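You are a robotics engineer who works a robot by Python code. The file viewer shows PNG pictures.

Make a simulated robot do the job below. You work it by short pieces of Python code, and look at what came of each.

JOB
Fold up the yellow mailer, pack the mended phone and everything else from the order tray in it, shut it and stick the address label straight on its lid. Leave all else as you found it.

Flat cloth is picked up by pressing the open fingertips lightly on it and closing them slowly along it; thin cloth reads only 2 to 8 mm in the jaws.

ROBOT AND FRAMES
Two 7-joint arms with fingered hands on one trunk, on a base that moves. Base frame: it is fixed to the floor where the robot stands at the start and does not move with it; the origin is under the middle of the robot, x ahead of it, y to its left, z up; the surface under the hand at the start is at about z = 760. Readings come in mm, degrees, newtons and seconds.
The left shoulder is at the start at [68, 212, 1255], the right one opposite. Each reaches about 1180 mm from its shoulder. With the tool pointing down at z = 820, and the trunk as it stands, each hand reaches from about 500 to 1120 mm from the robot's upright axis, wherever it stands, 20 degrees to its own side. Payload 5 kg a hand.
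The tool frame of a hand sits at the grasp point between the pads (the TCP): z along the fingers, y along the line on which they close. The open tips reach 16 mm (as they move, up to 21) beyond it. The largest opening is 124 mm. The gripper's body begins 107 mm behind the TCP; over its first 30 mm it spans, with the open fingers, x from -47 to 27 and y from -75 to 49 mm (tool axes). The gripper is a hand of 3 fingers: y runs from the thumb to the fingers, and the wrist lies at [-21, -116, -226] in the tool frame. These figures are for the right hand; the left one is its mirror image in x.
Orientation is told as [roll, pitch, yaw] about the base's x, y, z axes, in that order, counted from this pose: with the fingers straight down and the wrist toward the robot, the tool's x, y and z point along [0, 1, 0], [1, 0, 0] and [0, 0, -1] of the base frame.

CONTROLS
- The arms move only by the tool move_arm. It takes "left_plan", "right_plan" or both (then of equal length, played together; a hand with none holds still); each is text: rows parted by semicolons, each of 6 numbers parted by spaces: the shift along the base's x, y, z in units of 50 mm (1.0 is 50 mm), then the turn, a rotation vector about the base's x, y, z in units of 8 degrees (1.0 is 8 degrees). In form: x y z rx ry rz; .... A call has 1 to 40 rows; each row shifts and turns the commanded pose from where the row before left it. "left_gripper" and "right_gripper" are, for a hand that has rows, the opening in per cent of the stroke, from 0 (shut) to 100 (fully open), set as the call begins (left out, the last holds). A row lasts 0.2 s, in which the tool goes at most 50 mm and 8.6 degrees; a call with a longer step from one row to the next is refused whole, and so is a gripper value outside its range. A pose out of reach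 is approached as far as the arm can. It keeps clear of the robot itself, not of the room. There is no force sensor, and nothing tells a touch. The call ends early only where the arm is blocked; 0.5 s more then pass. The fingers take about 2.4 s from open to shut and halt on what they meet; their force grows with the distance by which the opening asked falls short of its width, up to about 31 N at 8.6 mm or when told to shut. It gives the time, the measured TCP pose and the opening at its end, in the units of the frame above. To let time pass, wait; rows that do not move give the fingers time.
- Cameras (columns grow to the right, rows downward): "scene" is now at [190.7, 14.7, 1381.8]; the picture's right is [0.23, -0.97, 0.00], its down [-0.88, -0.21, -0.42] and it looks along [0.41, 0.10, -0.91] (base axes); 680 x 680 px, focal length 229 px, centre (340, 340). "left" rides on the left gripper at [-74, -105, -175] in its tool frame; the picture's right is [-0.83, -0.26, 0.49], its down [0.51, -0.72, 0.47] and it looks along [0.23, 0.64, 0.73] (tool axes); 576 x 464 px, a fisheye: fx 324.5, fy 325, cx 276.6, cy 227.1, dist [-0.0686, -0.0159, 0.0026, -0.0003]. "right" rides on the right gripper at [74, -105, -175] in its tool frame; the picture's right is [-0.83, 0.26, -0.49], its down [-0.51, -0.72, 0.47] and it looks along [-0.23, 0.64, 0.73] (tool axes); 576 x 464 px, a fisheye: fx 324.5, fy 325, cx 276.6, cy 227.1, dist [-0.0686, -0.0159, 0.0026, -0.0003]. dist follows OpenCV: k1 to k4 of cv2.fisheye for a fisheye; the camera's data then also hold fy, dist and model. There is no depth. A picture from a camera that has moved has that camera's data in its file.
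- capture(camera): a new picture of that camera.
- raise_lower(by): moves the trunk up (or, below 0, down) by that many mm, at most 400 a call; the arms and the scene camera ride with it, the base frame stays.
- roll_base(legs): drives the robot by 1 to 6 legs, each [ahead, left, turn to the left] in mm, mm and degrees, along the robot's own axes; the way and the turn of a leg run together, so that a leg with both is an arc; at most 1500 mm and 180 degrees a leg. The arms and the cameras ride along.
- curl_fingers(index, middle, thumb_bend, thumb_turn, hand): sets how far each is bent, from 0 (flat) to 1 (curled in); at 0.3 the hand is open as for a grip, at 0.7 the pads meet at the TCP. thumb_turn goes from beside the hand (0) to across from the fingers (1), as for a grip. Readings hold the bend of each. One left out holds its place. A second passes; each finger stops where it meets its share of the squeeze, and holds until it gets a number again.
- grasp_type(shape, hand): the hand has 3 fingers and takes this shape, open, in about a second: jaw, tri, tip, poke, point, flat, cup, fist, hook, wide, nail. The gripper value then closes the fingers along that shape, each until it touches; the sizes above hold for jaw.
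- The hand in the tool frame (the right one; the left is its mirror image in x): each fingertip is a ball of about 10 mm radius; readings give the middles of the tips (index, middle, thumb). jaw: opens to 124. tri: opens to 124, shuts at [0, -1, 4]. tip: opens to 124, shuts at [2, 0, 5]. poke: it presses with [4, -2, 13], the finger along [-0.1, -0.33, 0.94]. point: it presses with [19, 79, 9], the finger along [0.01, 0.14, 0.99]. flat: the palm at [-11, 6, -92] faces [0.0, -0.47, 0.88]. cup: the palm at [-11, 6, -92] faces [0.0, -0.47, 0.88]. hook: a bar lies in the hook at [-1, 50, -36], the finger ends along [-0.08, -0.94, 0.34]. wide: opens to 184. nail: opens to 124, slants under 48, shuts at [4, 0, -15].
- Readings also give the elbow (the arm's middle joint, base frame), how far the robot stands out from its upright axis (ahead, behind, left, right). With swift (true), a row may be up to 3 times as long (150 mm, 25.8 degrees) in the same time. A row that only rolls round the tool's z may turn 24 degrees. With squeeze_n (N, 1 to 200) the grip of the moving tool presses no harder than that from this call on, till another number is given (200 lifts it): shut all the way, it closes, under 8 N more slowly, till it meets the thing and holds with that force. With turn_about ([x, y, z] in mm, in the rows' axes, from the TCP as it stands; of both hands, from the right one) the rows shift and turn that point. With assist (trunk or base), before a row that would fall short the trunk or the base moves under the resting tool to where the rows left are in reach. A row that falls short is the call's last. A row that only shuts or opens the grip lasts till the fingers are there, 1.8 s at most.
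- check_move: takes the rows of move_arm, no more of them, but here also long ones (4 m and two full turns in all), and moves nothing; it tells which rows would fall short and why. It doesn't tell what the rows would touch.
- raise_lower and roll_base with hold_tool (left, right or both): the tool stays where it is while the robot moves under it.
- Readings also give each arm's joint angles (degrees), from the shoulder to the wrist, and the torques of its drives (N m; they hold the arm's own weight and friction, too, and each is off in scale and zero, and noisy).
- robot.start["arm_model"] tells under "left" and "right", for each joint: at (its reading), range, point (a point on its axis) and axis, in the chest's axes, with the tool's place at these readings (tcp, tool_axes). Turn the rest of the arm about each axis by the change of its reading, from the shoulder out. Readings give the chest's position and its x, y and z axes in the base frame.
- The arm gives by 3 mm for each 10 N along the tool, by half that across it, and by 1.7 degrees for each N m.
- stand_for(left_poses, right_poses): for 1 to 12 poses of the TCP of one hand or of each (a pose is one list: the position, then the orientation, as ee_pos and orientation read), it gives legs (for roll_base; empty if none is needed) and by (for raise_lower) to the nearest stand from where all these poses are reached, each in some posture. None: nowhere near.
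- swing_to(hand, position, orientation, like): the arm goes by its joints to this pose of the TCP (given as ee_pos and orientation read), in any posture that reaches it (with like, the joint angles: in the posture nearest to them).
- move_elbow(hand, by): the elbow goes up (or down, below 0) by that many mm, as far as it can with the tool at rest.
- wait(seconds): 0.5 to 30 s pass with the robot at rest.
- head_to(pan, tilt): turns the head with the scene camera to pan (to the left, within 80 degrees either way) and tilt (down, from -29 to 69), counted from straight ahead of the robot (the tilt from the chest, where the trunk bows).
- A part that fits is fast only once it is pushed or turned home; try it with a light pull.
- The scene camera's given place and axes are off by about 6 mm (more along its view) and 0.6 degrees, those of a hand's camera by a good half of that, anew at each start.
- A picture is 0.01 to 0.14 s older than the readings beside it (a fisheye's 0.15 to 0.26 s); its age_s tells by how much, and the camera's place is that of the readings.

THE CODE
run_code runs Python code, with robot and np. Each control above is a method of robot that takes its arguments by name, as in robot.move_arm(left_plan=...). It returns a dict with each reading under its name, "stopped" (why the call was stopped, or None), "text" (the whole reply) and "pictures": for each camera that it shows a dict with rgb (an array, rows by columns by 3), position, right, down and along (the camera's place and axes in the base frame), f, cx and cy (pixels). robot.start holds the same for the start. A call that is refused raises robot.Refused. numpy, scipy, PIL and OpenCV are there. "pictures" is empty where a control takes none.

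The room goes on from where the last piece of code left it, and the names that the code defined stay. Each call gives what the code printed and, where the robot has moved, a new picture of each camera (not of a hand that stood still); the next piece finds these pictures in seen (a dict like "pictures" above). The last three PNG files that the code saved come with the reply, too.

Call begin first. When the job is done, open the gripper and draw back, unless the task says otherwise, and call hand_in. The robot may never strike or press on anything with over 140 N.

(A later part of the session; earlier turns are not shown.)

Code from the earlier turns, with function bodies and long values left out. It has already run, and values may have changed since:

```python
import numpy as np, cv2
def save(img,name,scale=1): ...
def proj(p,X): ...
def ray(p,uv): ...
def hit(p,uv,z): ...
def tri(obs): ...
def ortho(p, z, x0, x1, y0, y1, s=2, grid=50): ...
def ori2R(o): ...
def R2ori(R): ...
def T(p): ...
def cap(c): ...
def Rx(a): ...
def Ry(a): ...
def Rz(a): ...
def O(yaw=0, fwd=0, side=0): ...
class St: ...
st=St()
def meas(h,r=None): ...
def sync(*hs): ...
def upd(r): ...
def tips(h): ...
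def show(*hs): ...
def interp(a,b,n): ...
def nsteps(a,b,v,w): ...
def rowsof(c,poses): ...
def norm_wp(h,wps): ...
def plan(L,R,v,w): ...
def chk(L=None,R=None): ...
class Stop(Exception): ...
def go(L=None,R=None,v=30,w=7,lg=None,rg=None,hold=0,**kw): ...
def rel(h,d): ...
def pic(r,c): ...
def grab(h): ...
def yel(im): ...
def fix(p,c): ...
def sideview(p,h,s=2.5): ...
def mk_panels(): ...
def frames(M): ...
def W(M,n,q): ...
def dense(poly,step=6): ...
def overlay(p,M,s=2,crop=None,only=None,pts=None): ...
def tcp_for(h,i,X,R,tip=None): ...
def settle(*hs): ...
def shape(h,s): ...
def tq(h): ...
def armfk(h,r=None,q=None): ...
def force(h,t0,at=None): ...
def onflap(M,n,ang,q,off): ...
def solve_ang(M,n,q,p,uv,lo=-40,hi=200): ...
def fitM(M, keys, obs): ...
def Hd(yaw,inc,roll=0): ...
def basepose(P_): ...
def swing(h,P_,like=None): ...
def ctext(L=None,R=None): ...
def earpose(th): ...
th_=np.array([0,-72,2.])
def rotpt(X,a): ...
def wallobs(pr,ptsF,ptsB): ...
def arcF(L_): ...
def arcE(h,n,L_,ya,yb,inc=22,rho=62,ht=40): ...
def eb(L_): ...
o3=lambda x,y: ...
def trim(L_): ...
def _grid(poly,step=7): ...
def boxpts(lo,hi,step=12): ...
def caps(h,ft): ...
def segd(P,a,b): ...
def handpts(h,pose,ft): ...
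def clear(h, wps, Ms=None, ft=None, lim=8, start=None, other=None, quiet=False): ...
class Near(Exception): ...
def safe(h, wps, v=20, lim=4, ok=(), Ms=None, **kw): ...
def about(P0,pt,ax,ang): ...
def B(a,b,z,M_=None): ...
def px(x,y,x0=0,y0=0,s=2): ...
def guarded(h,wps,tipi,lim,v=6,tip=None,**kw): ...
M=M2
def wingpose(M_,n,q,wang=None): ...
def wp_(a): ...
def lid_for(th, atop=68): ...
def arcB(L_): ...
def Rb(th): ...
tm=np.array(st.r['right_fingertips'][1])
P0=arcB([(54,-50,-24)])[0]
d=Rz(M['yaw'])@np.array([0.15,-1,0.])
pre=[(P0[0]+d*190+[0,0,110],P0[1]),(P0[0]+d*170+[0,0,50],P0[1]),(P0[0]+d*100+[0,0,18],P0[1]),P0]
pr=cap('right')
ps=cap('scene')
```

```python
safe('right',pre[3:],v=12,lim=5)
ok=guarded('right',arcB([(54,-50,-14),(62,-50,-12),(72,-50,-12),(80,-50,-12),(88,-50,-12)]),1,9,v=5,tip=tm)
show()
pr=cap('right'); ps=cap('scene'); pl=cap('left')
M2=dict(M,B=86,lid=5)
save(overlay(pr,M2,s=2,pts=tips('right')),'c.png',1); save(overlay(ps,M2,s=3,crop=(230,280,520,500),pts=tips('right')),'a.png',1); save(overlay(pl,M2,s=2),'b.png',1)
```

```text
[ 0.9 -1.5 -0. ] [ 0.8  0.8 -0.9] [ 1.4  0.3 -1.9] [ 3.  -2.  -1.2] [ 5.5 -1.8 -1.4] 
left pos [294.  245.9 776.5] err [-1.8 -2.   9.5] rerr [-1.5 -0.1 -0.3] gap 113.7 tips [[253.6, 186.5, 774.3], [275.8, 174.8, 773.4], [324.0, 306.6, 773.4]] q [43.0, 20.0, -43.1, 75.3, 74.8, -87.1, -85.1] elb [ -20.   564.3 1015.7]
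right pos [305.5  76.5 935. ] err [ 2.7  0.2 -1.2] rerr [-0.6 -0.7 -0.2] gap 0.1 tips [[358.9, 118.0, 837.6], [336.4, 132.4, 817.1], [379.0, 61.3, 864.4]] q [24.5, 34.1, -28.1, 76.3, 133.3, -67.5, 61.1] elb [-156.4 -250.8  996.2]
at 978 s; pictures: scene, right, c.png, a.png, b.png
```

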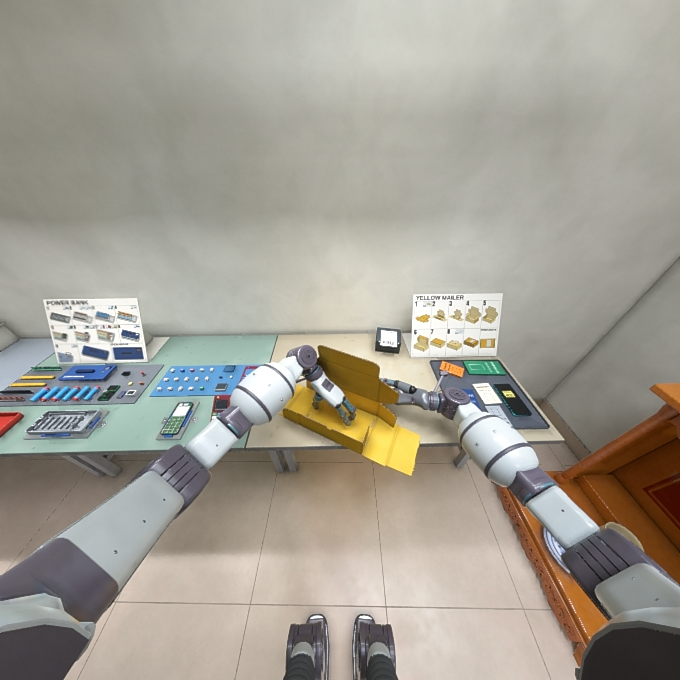

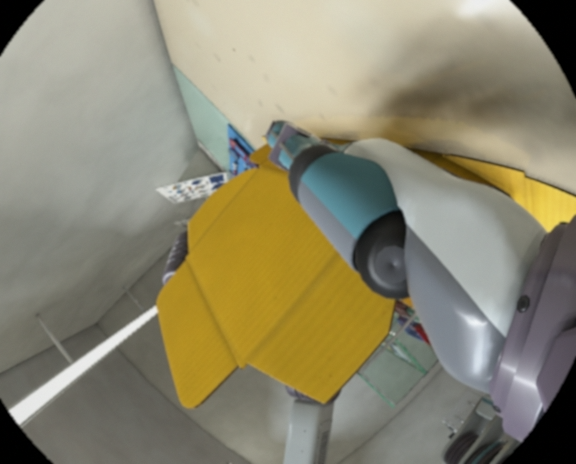

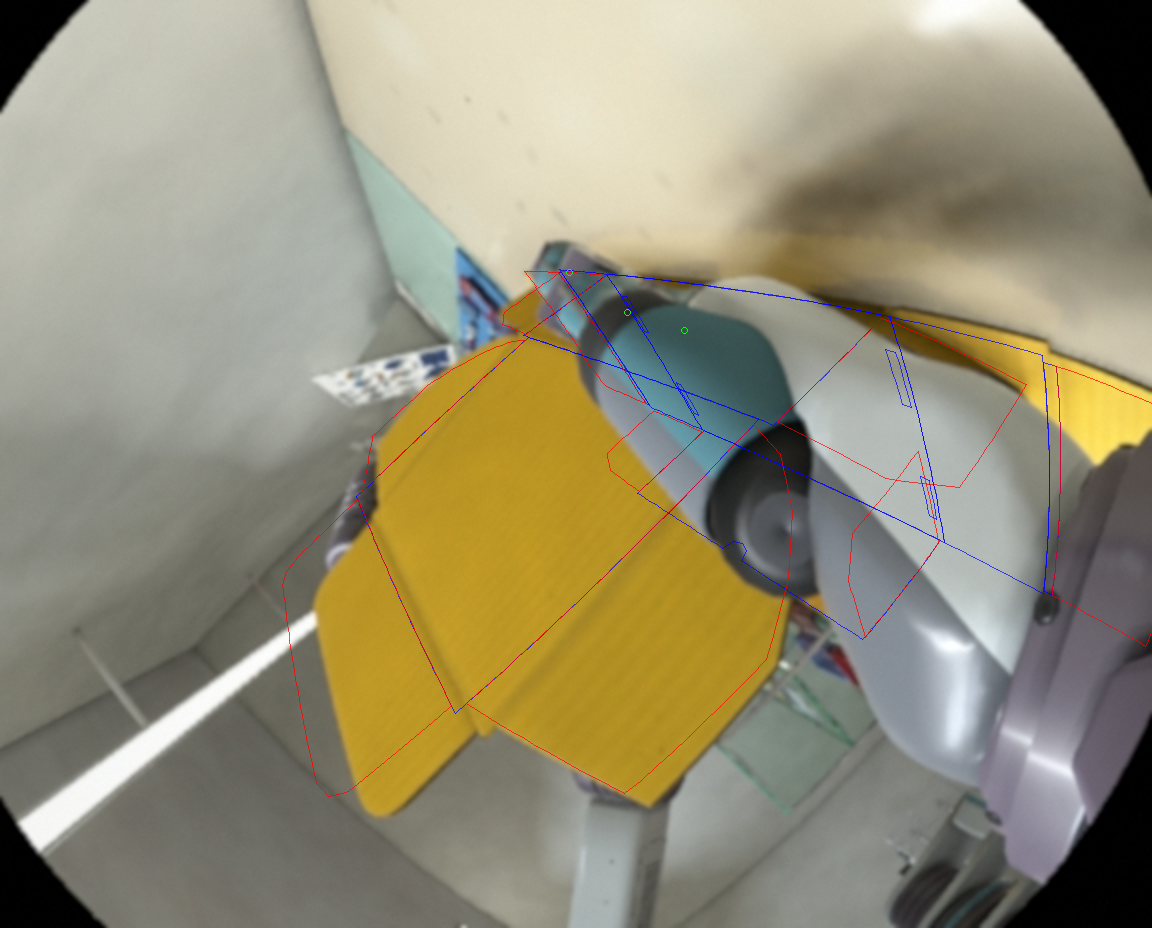

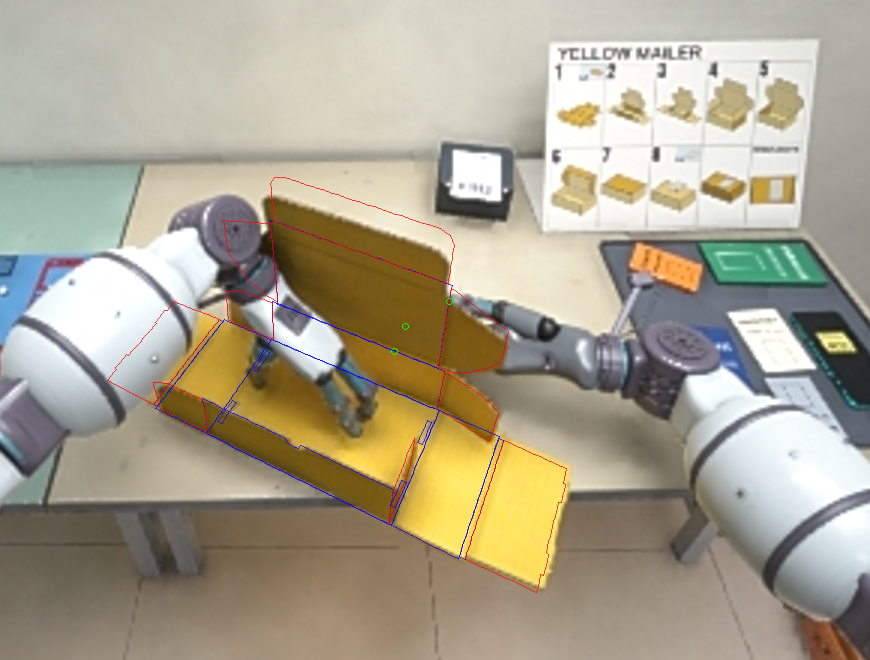

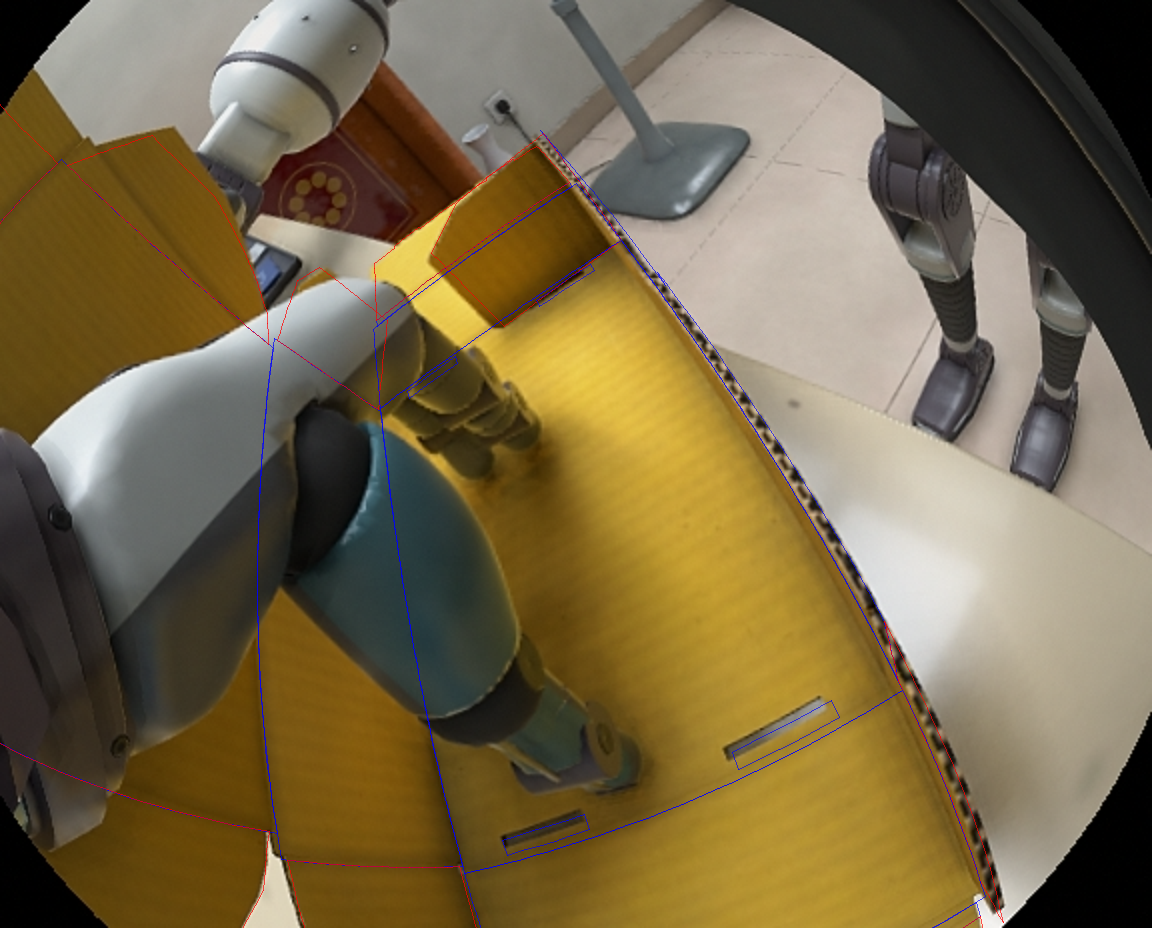

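```python
ok=guarded('right',arcB([(93,-50,-12),(98,-50,-12),(103,-50,-12)]),1,11,v=4,tip=tm)
show()
pr=cap('right'); ps=cap('scene'); pl=cap('left')
M2=dict(M,B=97,lid=-4)
save(overlay(pr,M2,s=2,pts=tips('right')),'c.png',1); save(overlay(ps,M2,s=3,crop=(230,280,520,500),pts=tips('right')),'a.png',1); save(overlay(pl,M2,s=2),'b.png',1)
```

```text
[ 5.3 -2.8 -1.9] [ 5.1 -2.8 -1.6] [ 5.1 -4.6 -0.7] 
left pos [293.9 245.9 776.3] err [-1.9 -2.   9.3] rerr [-1.6 -0.2 -0.6] gap 111.7 tips [[253.2, 186.7, 774.1], [274.1, 174.9, 772.8], [323.8, 307.7, 772.5]] q [43.0, 20.0, -43.2, 75.3, 74.8, -87.3, -85.3] elb [ -19.3  564.5 1017.4]
right pos [285.8  81.9 934.9] err [ 4.  -2.5 -1.6] rerr [-0.7 -1.  -0.4] gap 0.1 tips [[346.0, 122.5, 841.2], [322.5, 136.4, 819.5], [365.0, 66.7, 870.6]] q [22.9, 34.4, -27.4, 78.6, 132.0, -67.7, 57.3] elb [-172.7 -257.8  995.5]
at 983 s; pictures: scene, right, c.png, a.png, b.png
```

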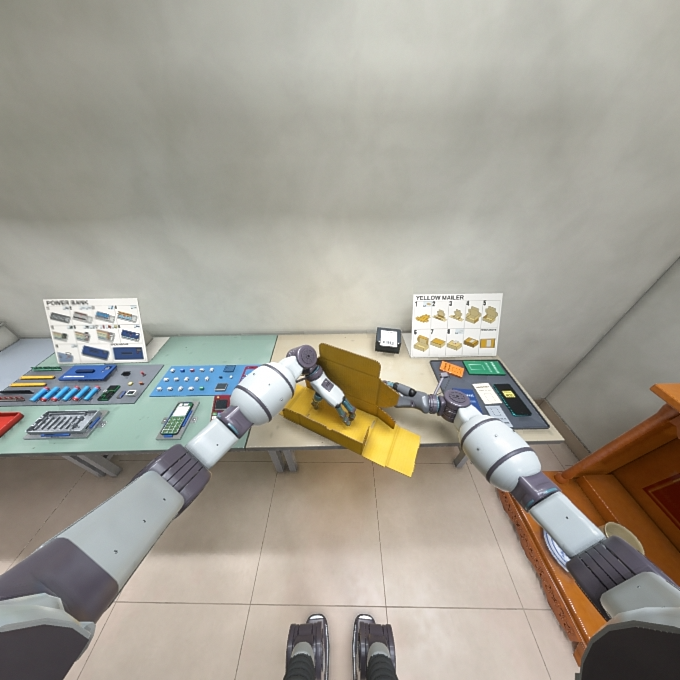

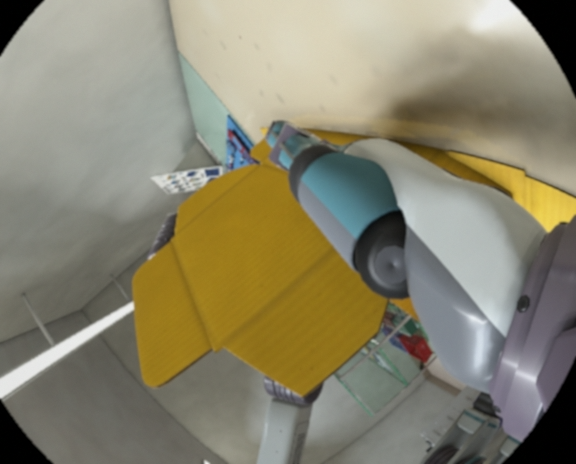

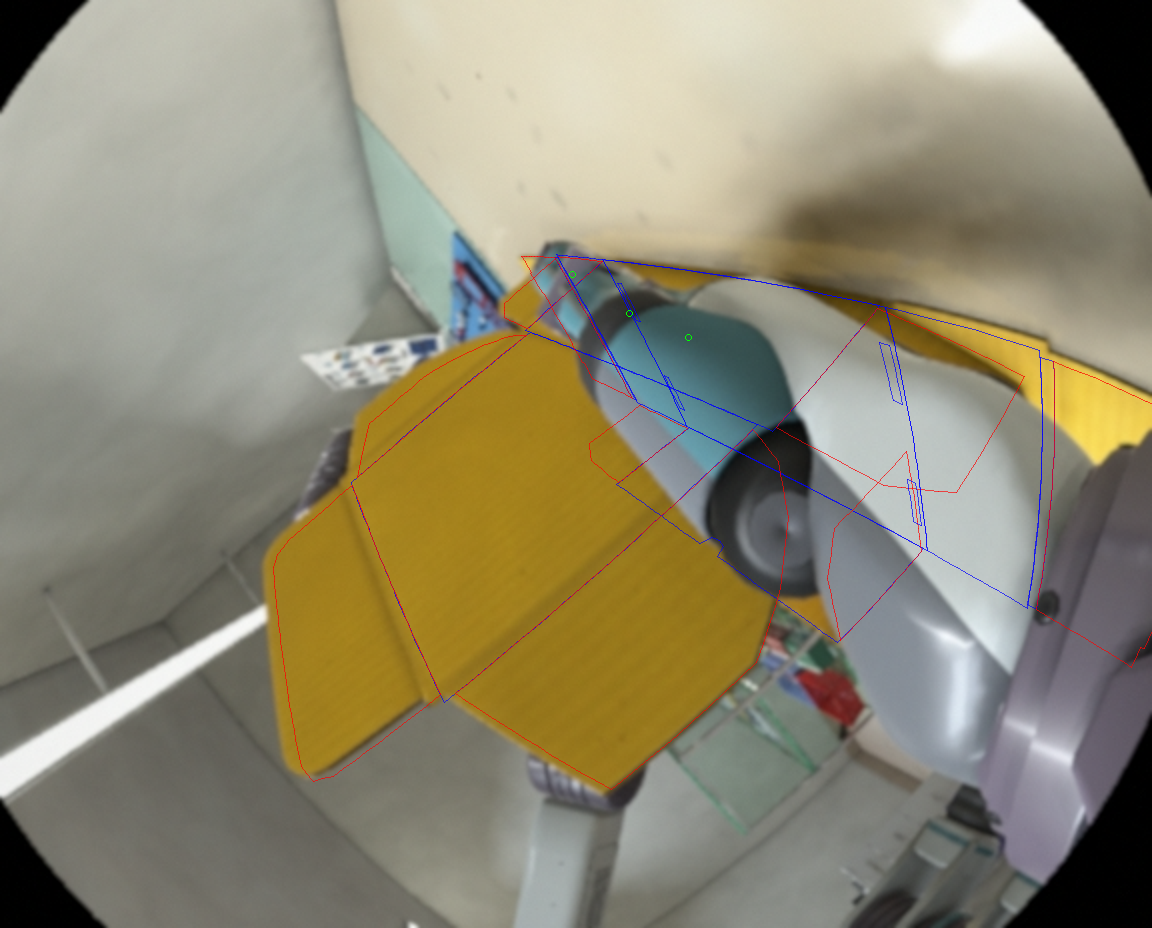

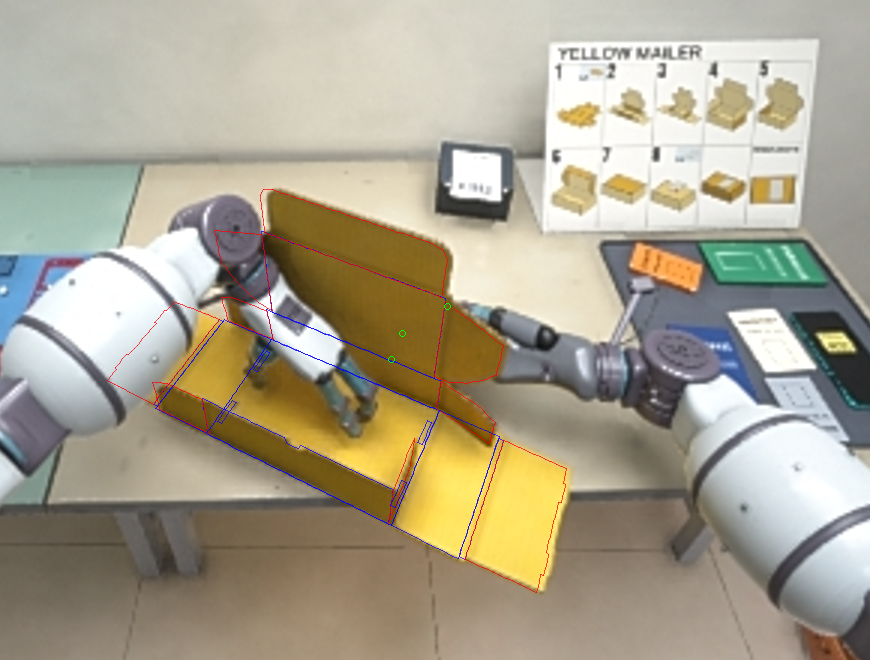

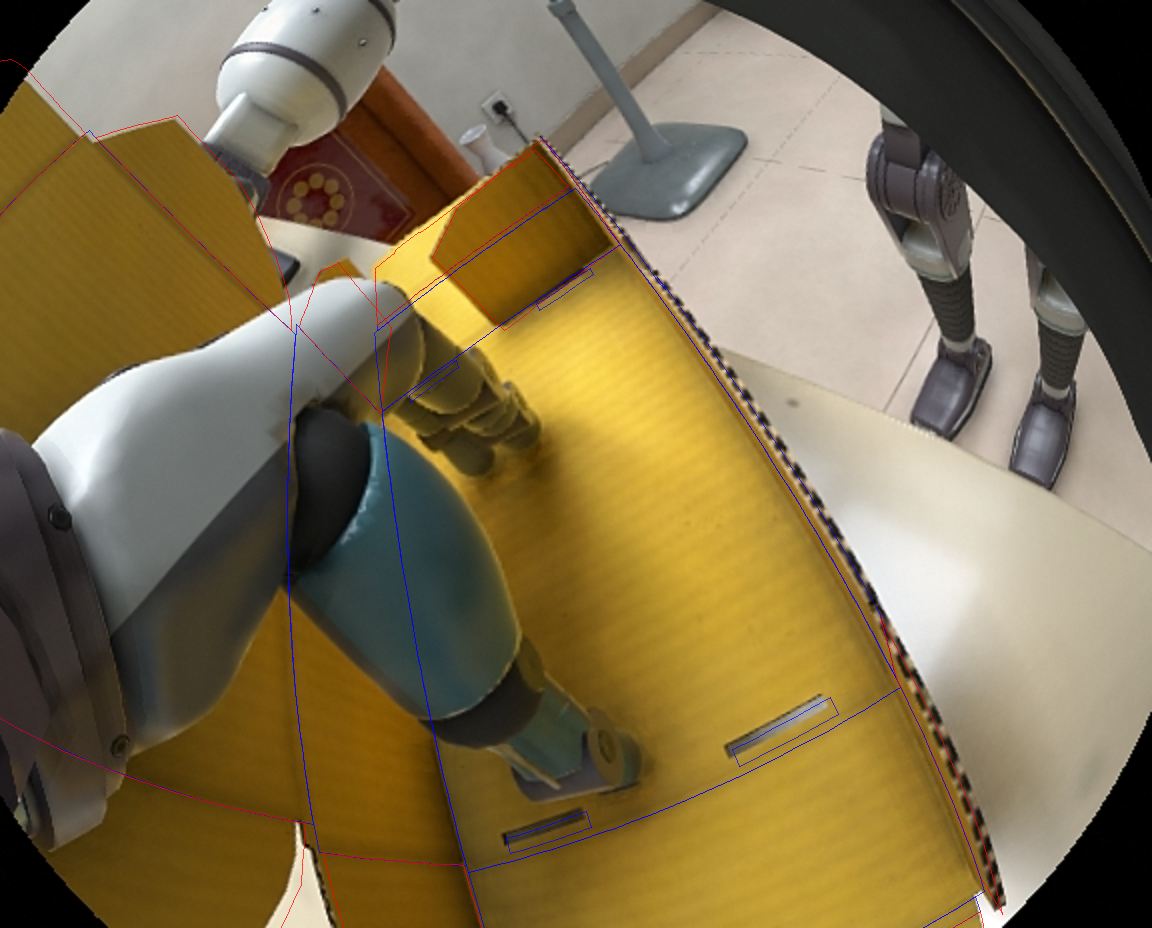

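```python
ok=guarded('right',arcB([(106,-50,-12)]),1,11,v=4,tip=tm)
upd(robot.wait(seconds=1.5))
go(R=arcB([(95,-50,-12),(85,-50,-12),(75,-50,-12),(65,-50,-12),(58,-50,-18)]),v=3)
show()
pr=cap('right'); ps=cap('scene'); pl=cap('left')
M2=dict(M,B=66,lid=-2)
save(overlay(pr,M2,s=2,pts=tips('right')),'c.png',1); save(overlay(ps,M2,s=3,crop=(230,280,520,500),pts=tips('right')),'a.png',1); save(overlay(pl,M2,s=2),'b.png',1)
```

```text
[ 8.4 -3.4 -1.8] 
left pos [292.2 245.7 776.1] err [-3.5 -2.1  9.1] rerr [-1.5 -0.1 -0.5] gap 111.6 tips [[251.6, 186.5, 773.9], [273.6, 174.8, 772.6], [323.0, 306.4, 771.7]] q [43.0, 20.0, -43.2, 75.2, 74.8, -87.3, -85.3] elb [ -15.9  565.3 1017.2]
right pos [347.9  59.5 918.5] err [ 2.2  0.5 -0.9] rerr [ 0.2 -0.1  0.2] gap 0.1 tips [[387.3, 104.1, 815.9], [360.9, 121.3, 800.1], [409.0, 45.4, 836.6]] q [28.0, 31.7, -28.3, 68.0, 134.8, -69.9, 67.2] elb [-132.3 -236.5  997.2]
at 994 s; pictures: scene, right, c.png, a.png, b.png
```

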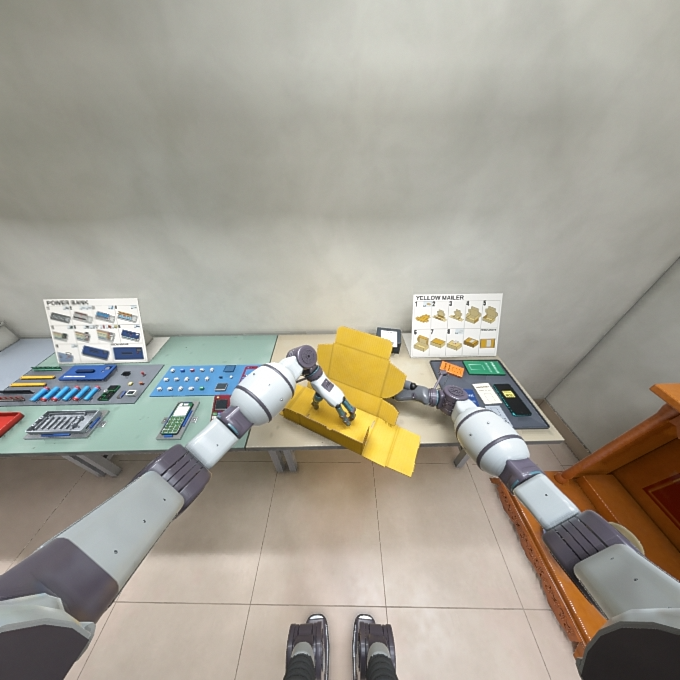

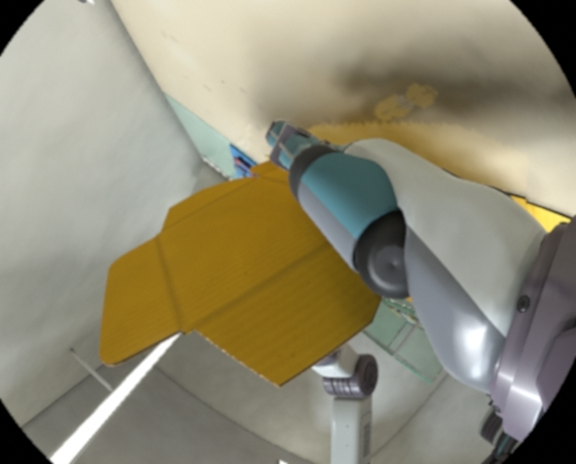

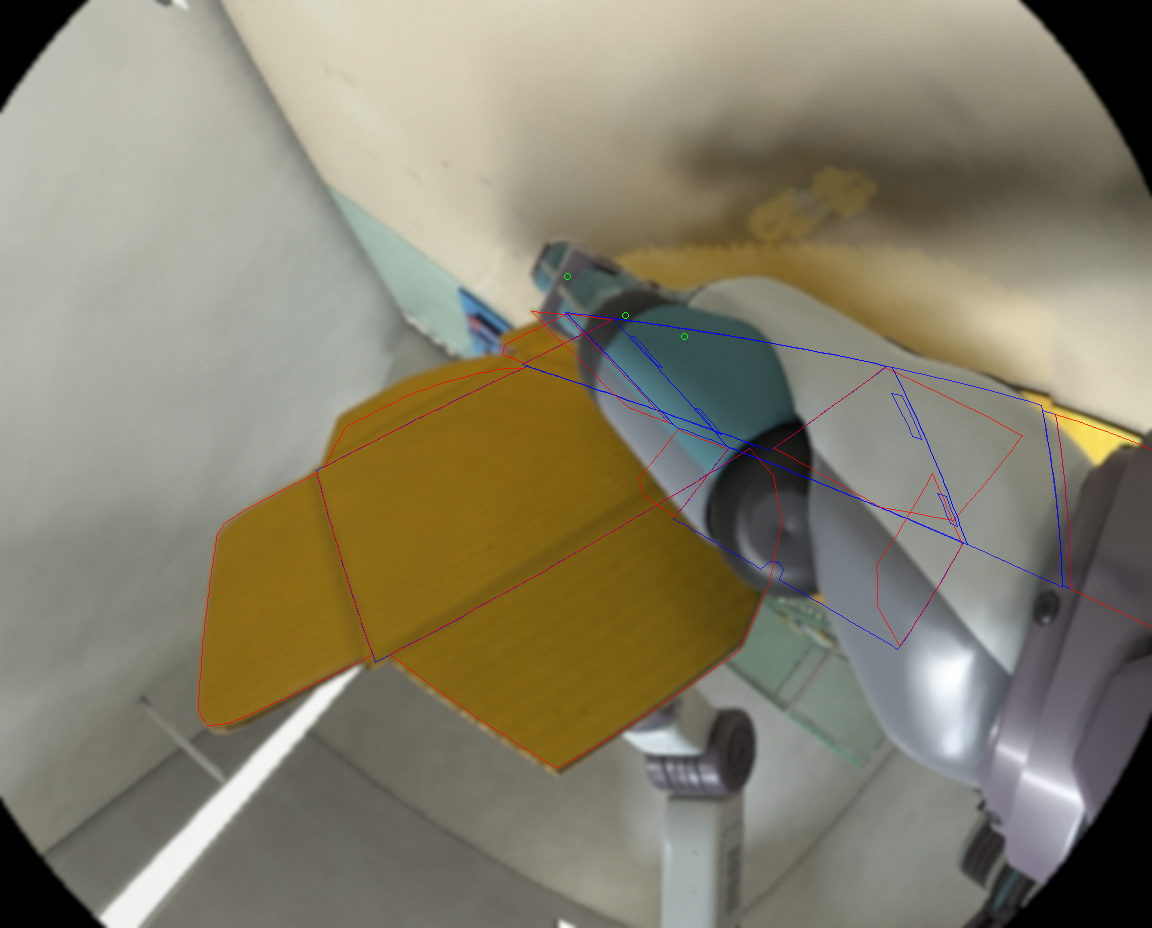

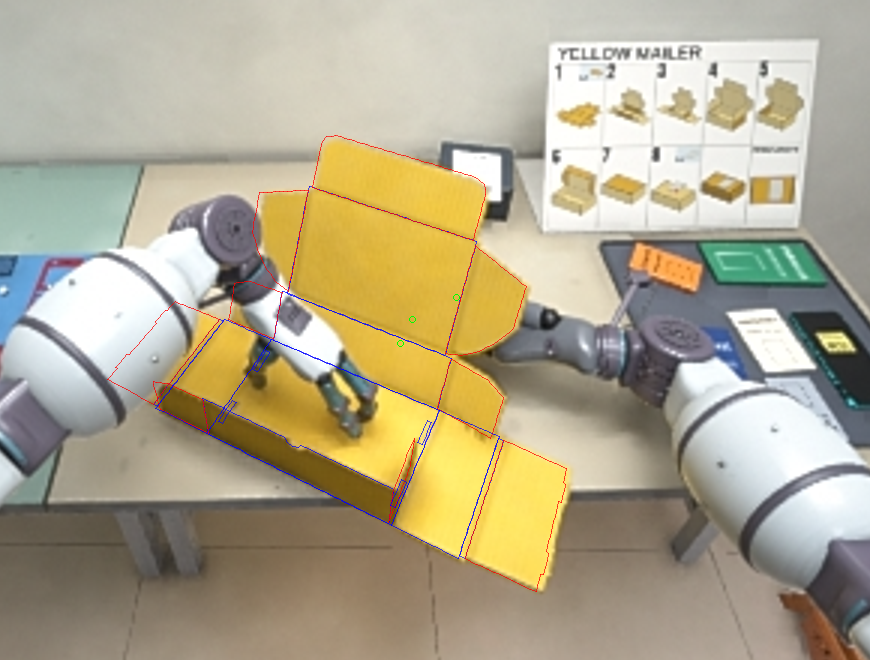

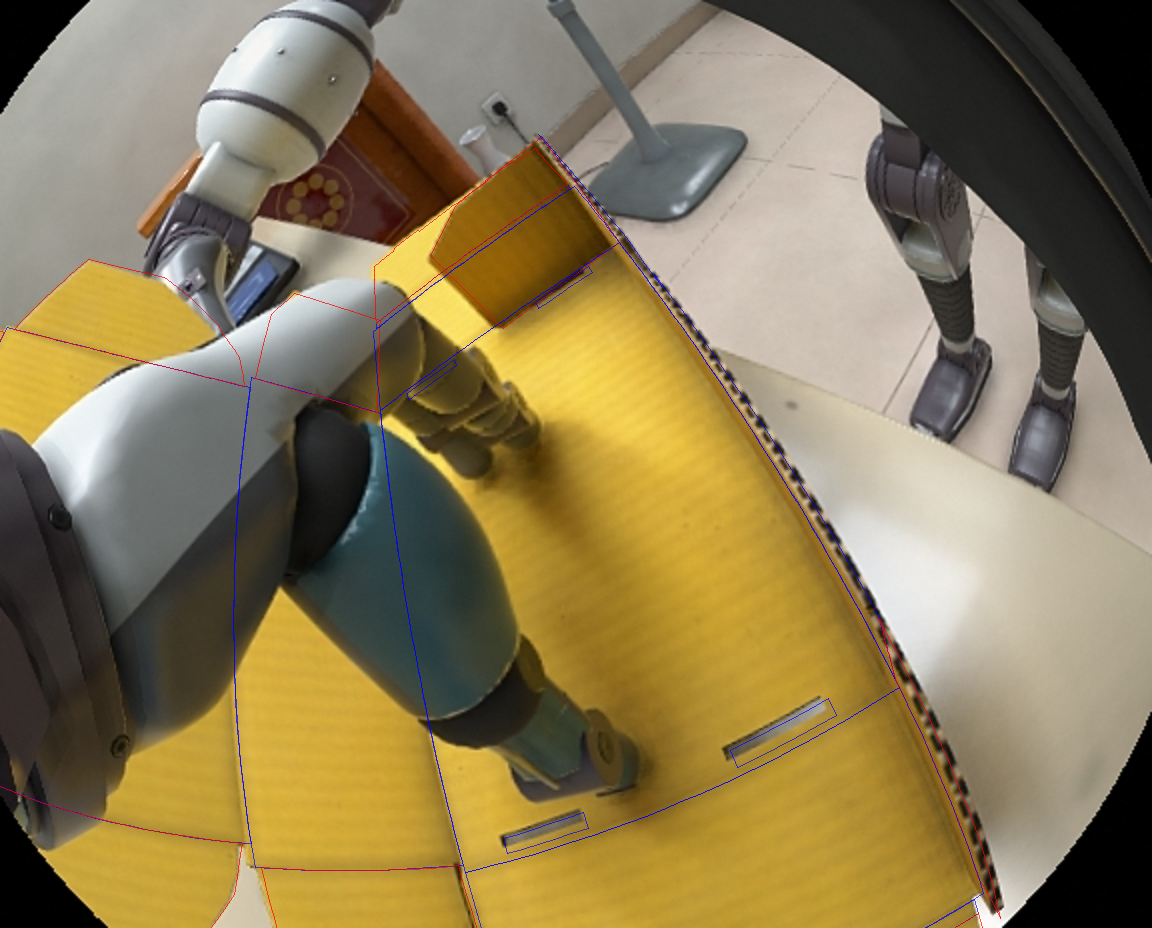

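```python
M.update(B=66,lid=-2,wL=-5)
go(L=rel('left',[0,0,14]),v=4); settle('left')
Rl=O(-90+M['yaw']-5,0,40)
S0=tcp_for('left',2,B(-92,25,779),Rl,th_)
S1=tcp_for('left',2,B(-112,25,783),Rl,th_)
S2=tcp_for('left',2,B(-130,25,880),Rl,th_)
wl=[(st.cmd['left'][0]+[0,0,0]+Rz(M['yaw'])@[-15,0,110],st.cmd['left'][1]),S2,S1,S0]
clear('left',wl,lim=15); ctext(L=wl)
safe('left',wl[:3],v=20,lim=6)
show('left')
ps=cap('scene'); pl=cap('left')
save(overlay(ps,M,s=3,crop=(230,280,520,500),pts=tips('left')),'a.png',1); save(overlay(pl,M,s=2),'b.png',1)
```

```text
left near: {'table/tip2': (9, 3), 'F/tip1': (1, 3), 'eFR/tip1': (1, 3), 'F/tip2': (3, 3), 'F/f1': (14, 3), 'eFR/f1': (14, 3), 'base/tip2': (11, 3)}
every row is in reach
left pos [144.7 231.3 784.7] err [ 2.5 -0.8  0.2] rerr [-0.3  0.2  0.2] gap 118.5 tips [[103.7, 172.8, 776.4], [120.8, 162.7, 792.0], [183.1, 292.4, 782.9]] q [11.8, 34.7, -36.0, 112.9, 67.6, -54.7, -104.2] elb [-247.1  682.   969.9]
at 1003 s; pictures: scene, left, a.png, b.png
```

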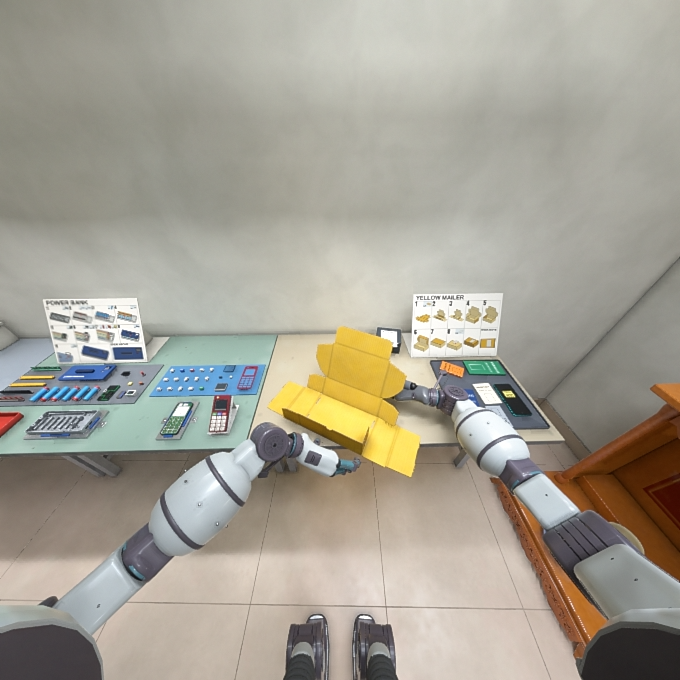

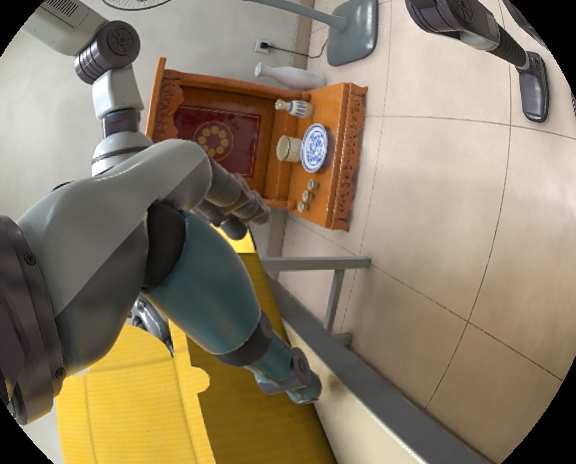

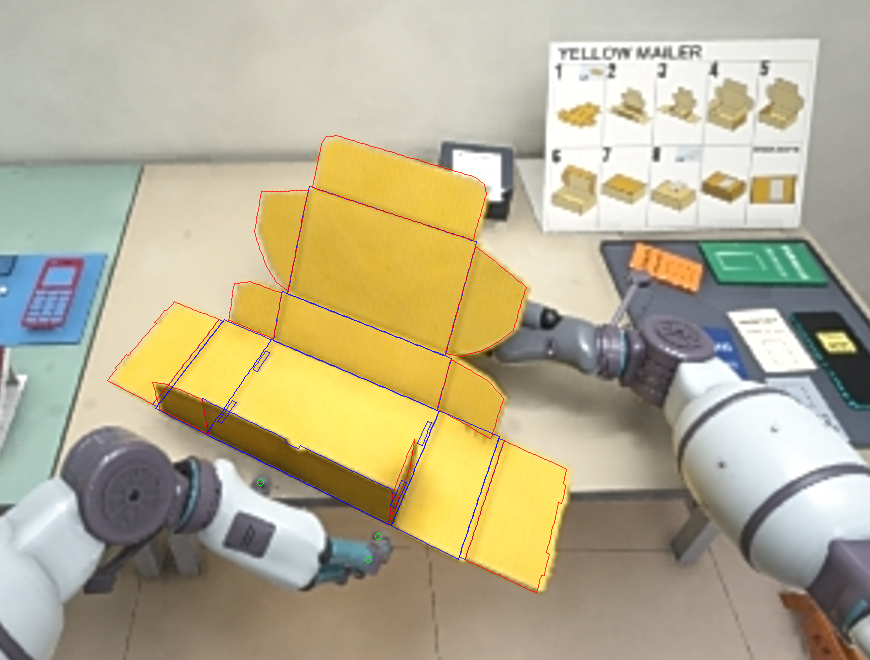

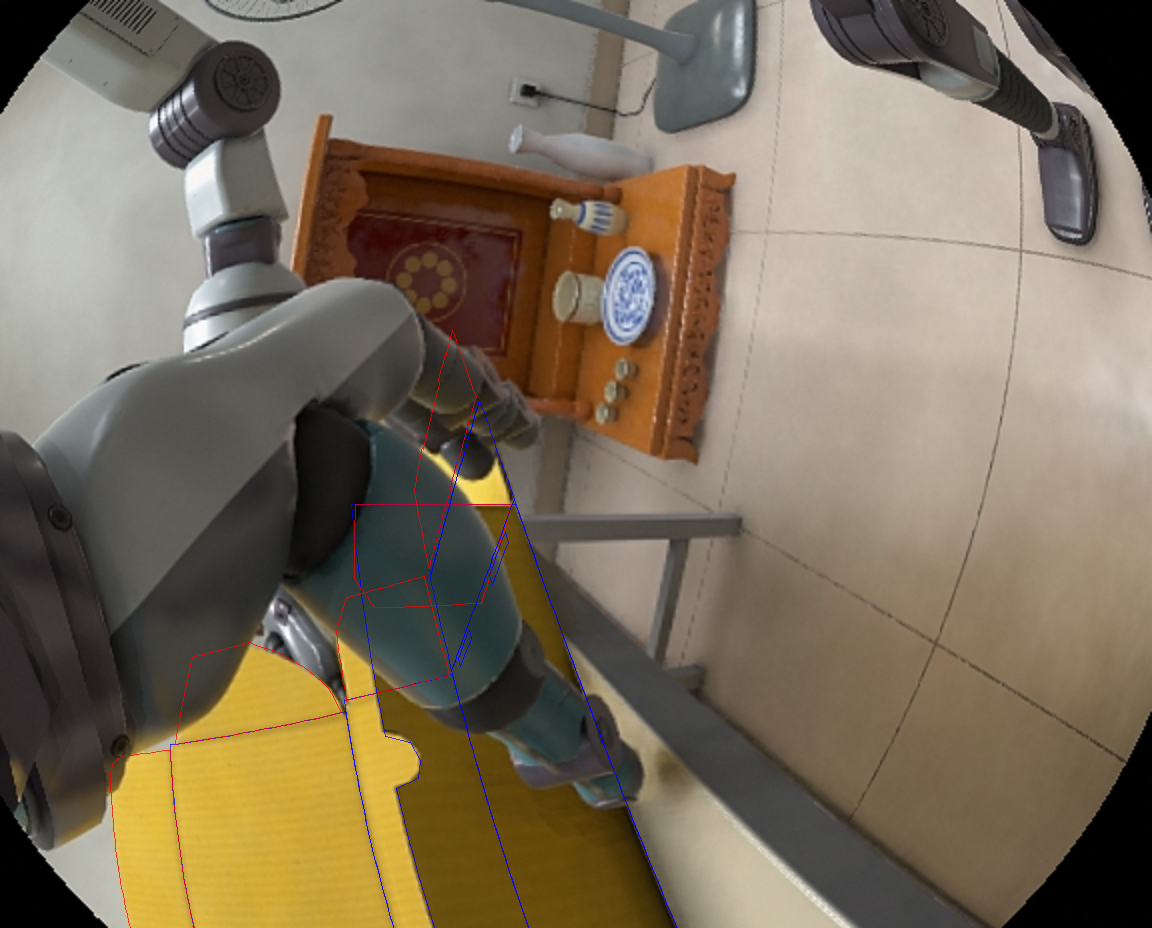

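```python
S0=tcp_for('left',2,B(-92,38,778),Rl,th_)
go(L=[tcp_for('left',2,B(-105,38,779),Rl,th_),S0],v=5,hold=1)
ok=guarded('right',arcB([(66,-50,-13),(78,-50,-12),(90,-50,-12),(100,-50,-12),(108,-50,-12)]),1,10,v=5,tip=tm)
show()
pr=cap('right'); ps=cap('scene'); pl=cap('left')
M2=dict(M,B=101)
save(overlay(pr,M2,s=2,pts=tips('right')),'c.png',1); save(overlay(ps,M2,s=3,crop=(230,280,520,500),pts=tips('right')),'a.png',1); save(overlay(pl,M2,s=2),'b.png',1)
```

```text
[ 1.   0.8 -1.7] [ 0.9  0.2 -0.5] [ 2.   0.1 -1.2] [ 3.1 -1.6 -0.4] [ 6.3 -1.2  0.4] 
left pos [164.8 232.5 779.2] err [-1.1 -2.3 -0.3] rerr [-0.3  0.2  0.2] gap 123.9 tips [[123.8, 174.0, 770.9], [140.7, 163.2, 786.3], [203.1, 293.7, 777.0]] q [14.0, 33.9, -36.2, 109.7, 69.6, -55.2, -106.1] elb [-230.5  673.   972.1]
right pos [279.5  87.1 936.4] err [ 4.6 -0.1  0.8] rerr [-0.2 -0.3 -0.1] gap 0.1 tips [[340.3, 128.6, 843.5], [319.1, 142.1, 820.3], [359.6, 72.9, 873.1]] q [22.3, 34.7, -27.7, 79.6, 132.3, -67.4, 56.5] elb [-176.9 -258.6  995.7]
at 1011 s; pictures: scene, right, left, c.png, a.png, b.png
```

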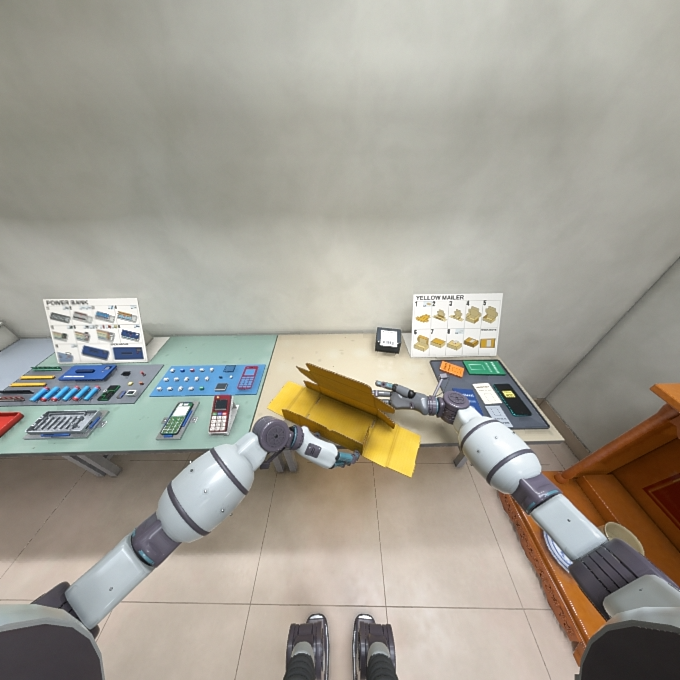

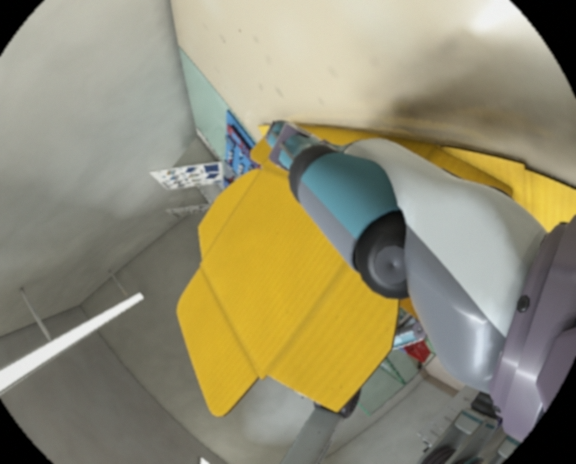

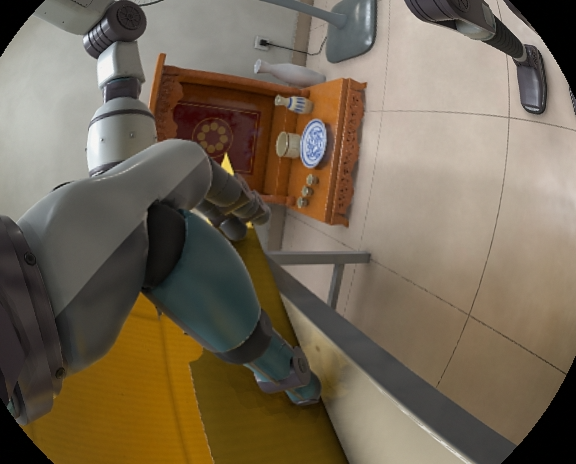

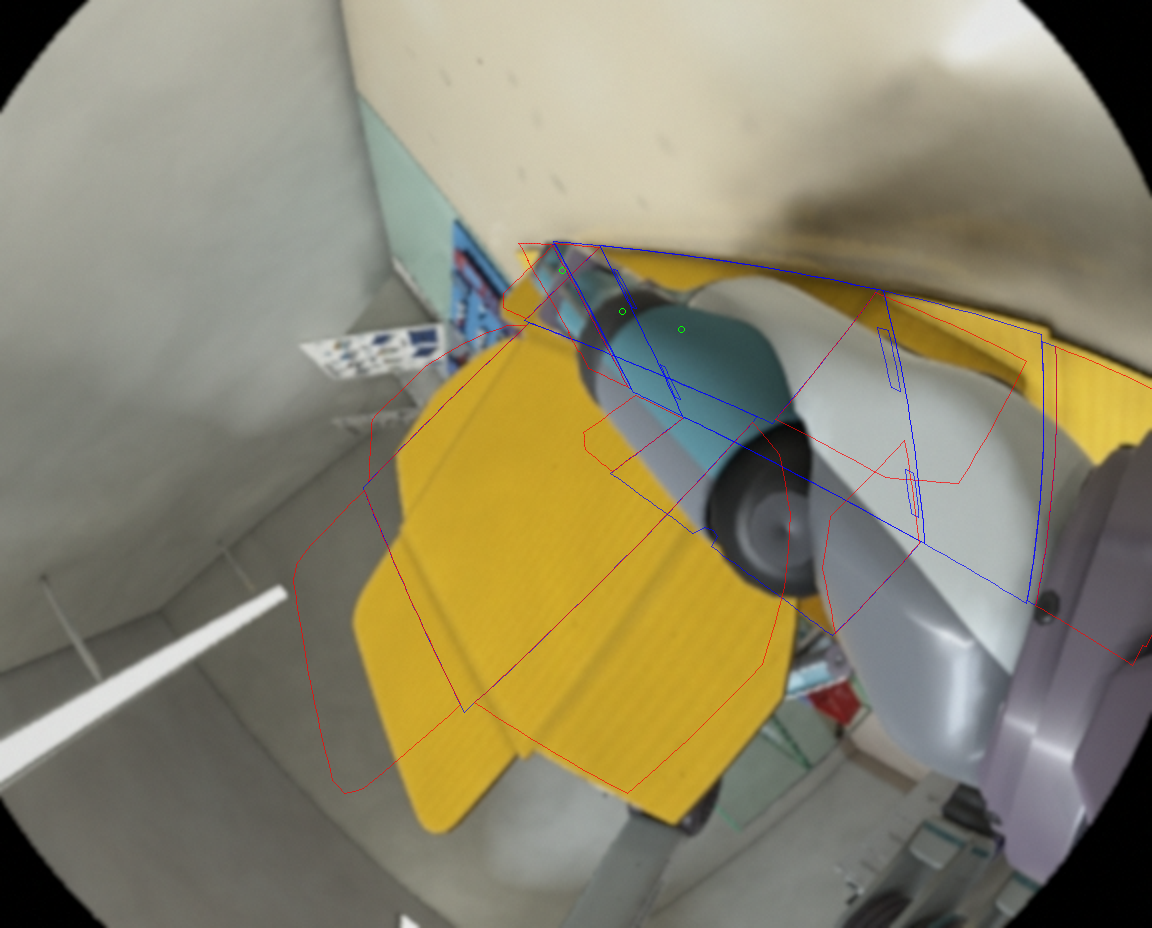

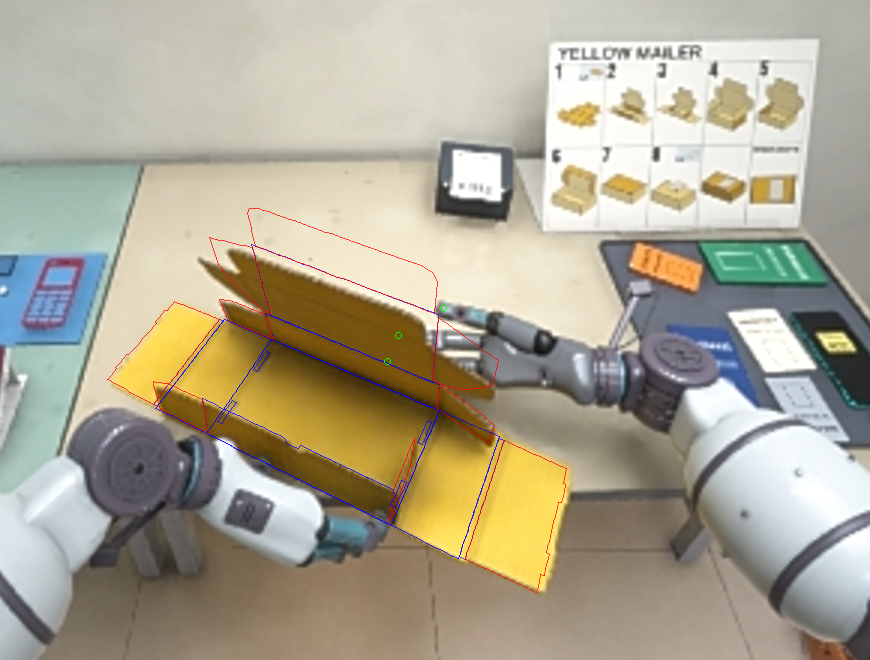

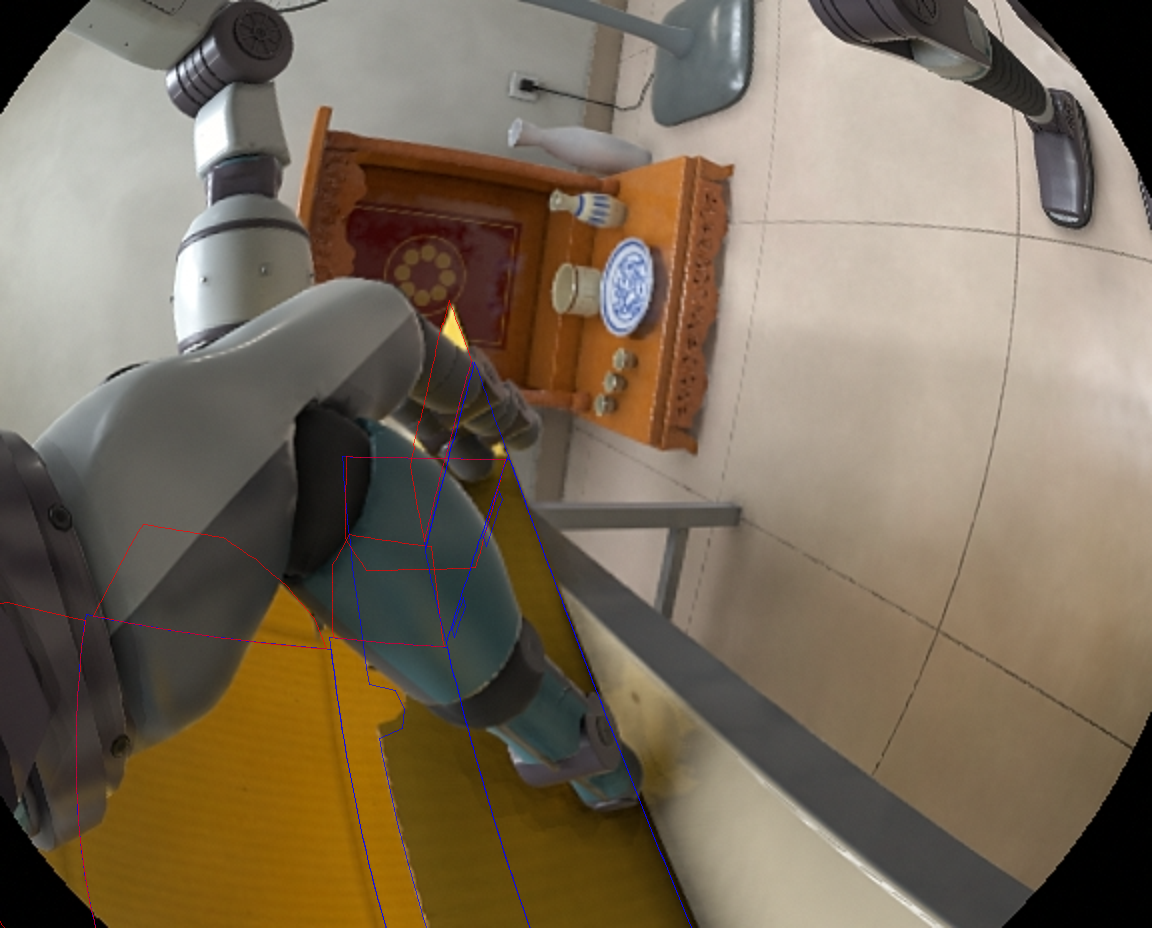

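```python
ok=guarded('right',arcB([(115,-50,-12),(122,-50,-12),(128,-50,-12)]),1,11,v=4,tip=tm)
show()
pr=cap('right'); ps=cap('scene'); pl=cap('left')
M2=dict(M,B=121,lid=14)
save(overlay(pr,M2,s=2,pts=tips('right')),'c.png',1); save(overlay(ps,M2,s=3,crop=(230,280,520,500),pts=tips('right')),'a.png',1); save(overlay(pl,M2,s=2),'b.png',1)
```

```text
[ 6.1 -1.6  3.5] [ 7.5 -2.6  0.1] [ 4.3 -3.4 -1.6] 
left pos [164.6 233.6 780. ] err [-1.3 -1.2  0.5] rerr [-0.   0.1 -0. ] gap 117.4 tips [[123.5, 175.3, 771.4], [138.5, 164.9, 785.0], [202.5, 295.0, 778.1]] q [14.0, 34.0, -36.2, 109.8, 69.4, -55.2, -106.0] elb [-230.5  673.   972.1]
right pos [251.4  96.3 928. ] err [ 3.5 -0.9  0.9] rerr [-0.5 -0.8 -0.6] gap 0.1 tips [[320.9, 136.5, 840.8], [299.8, 148.5, 812.7], [338.0, 82.2, 874.0]] q [20.2, 34.6, -27.0, 81.8, 130.2, -67.6, 50.9] elb [-188.1 -258.   988.9]
at 1015 s; pictures: scene, right, left, c.png, a.png, b.png
```

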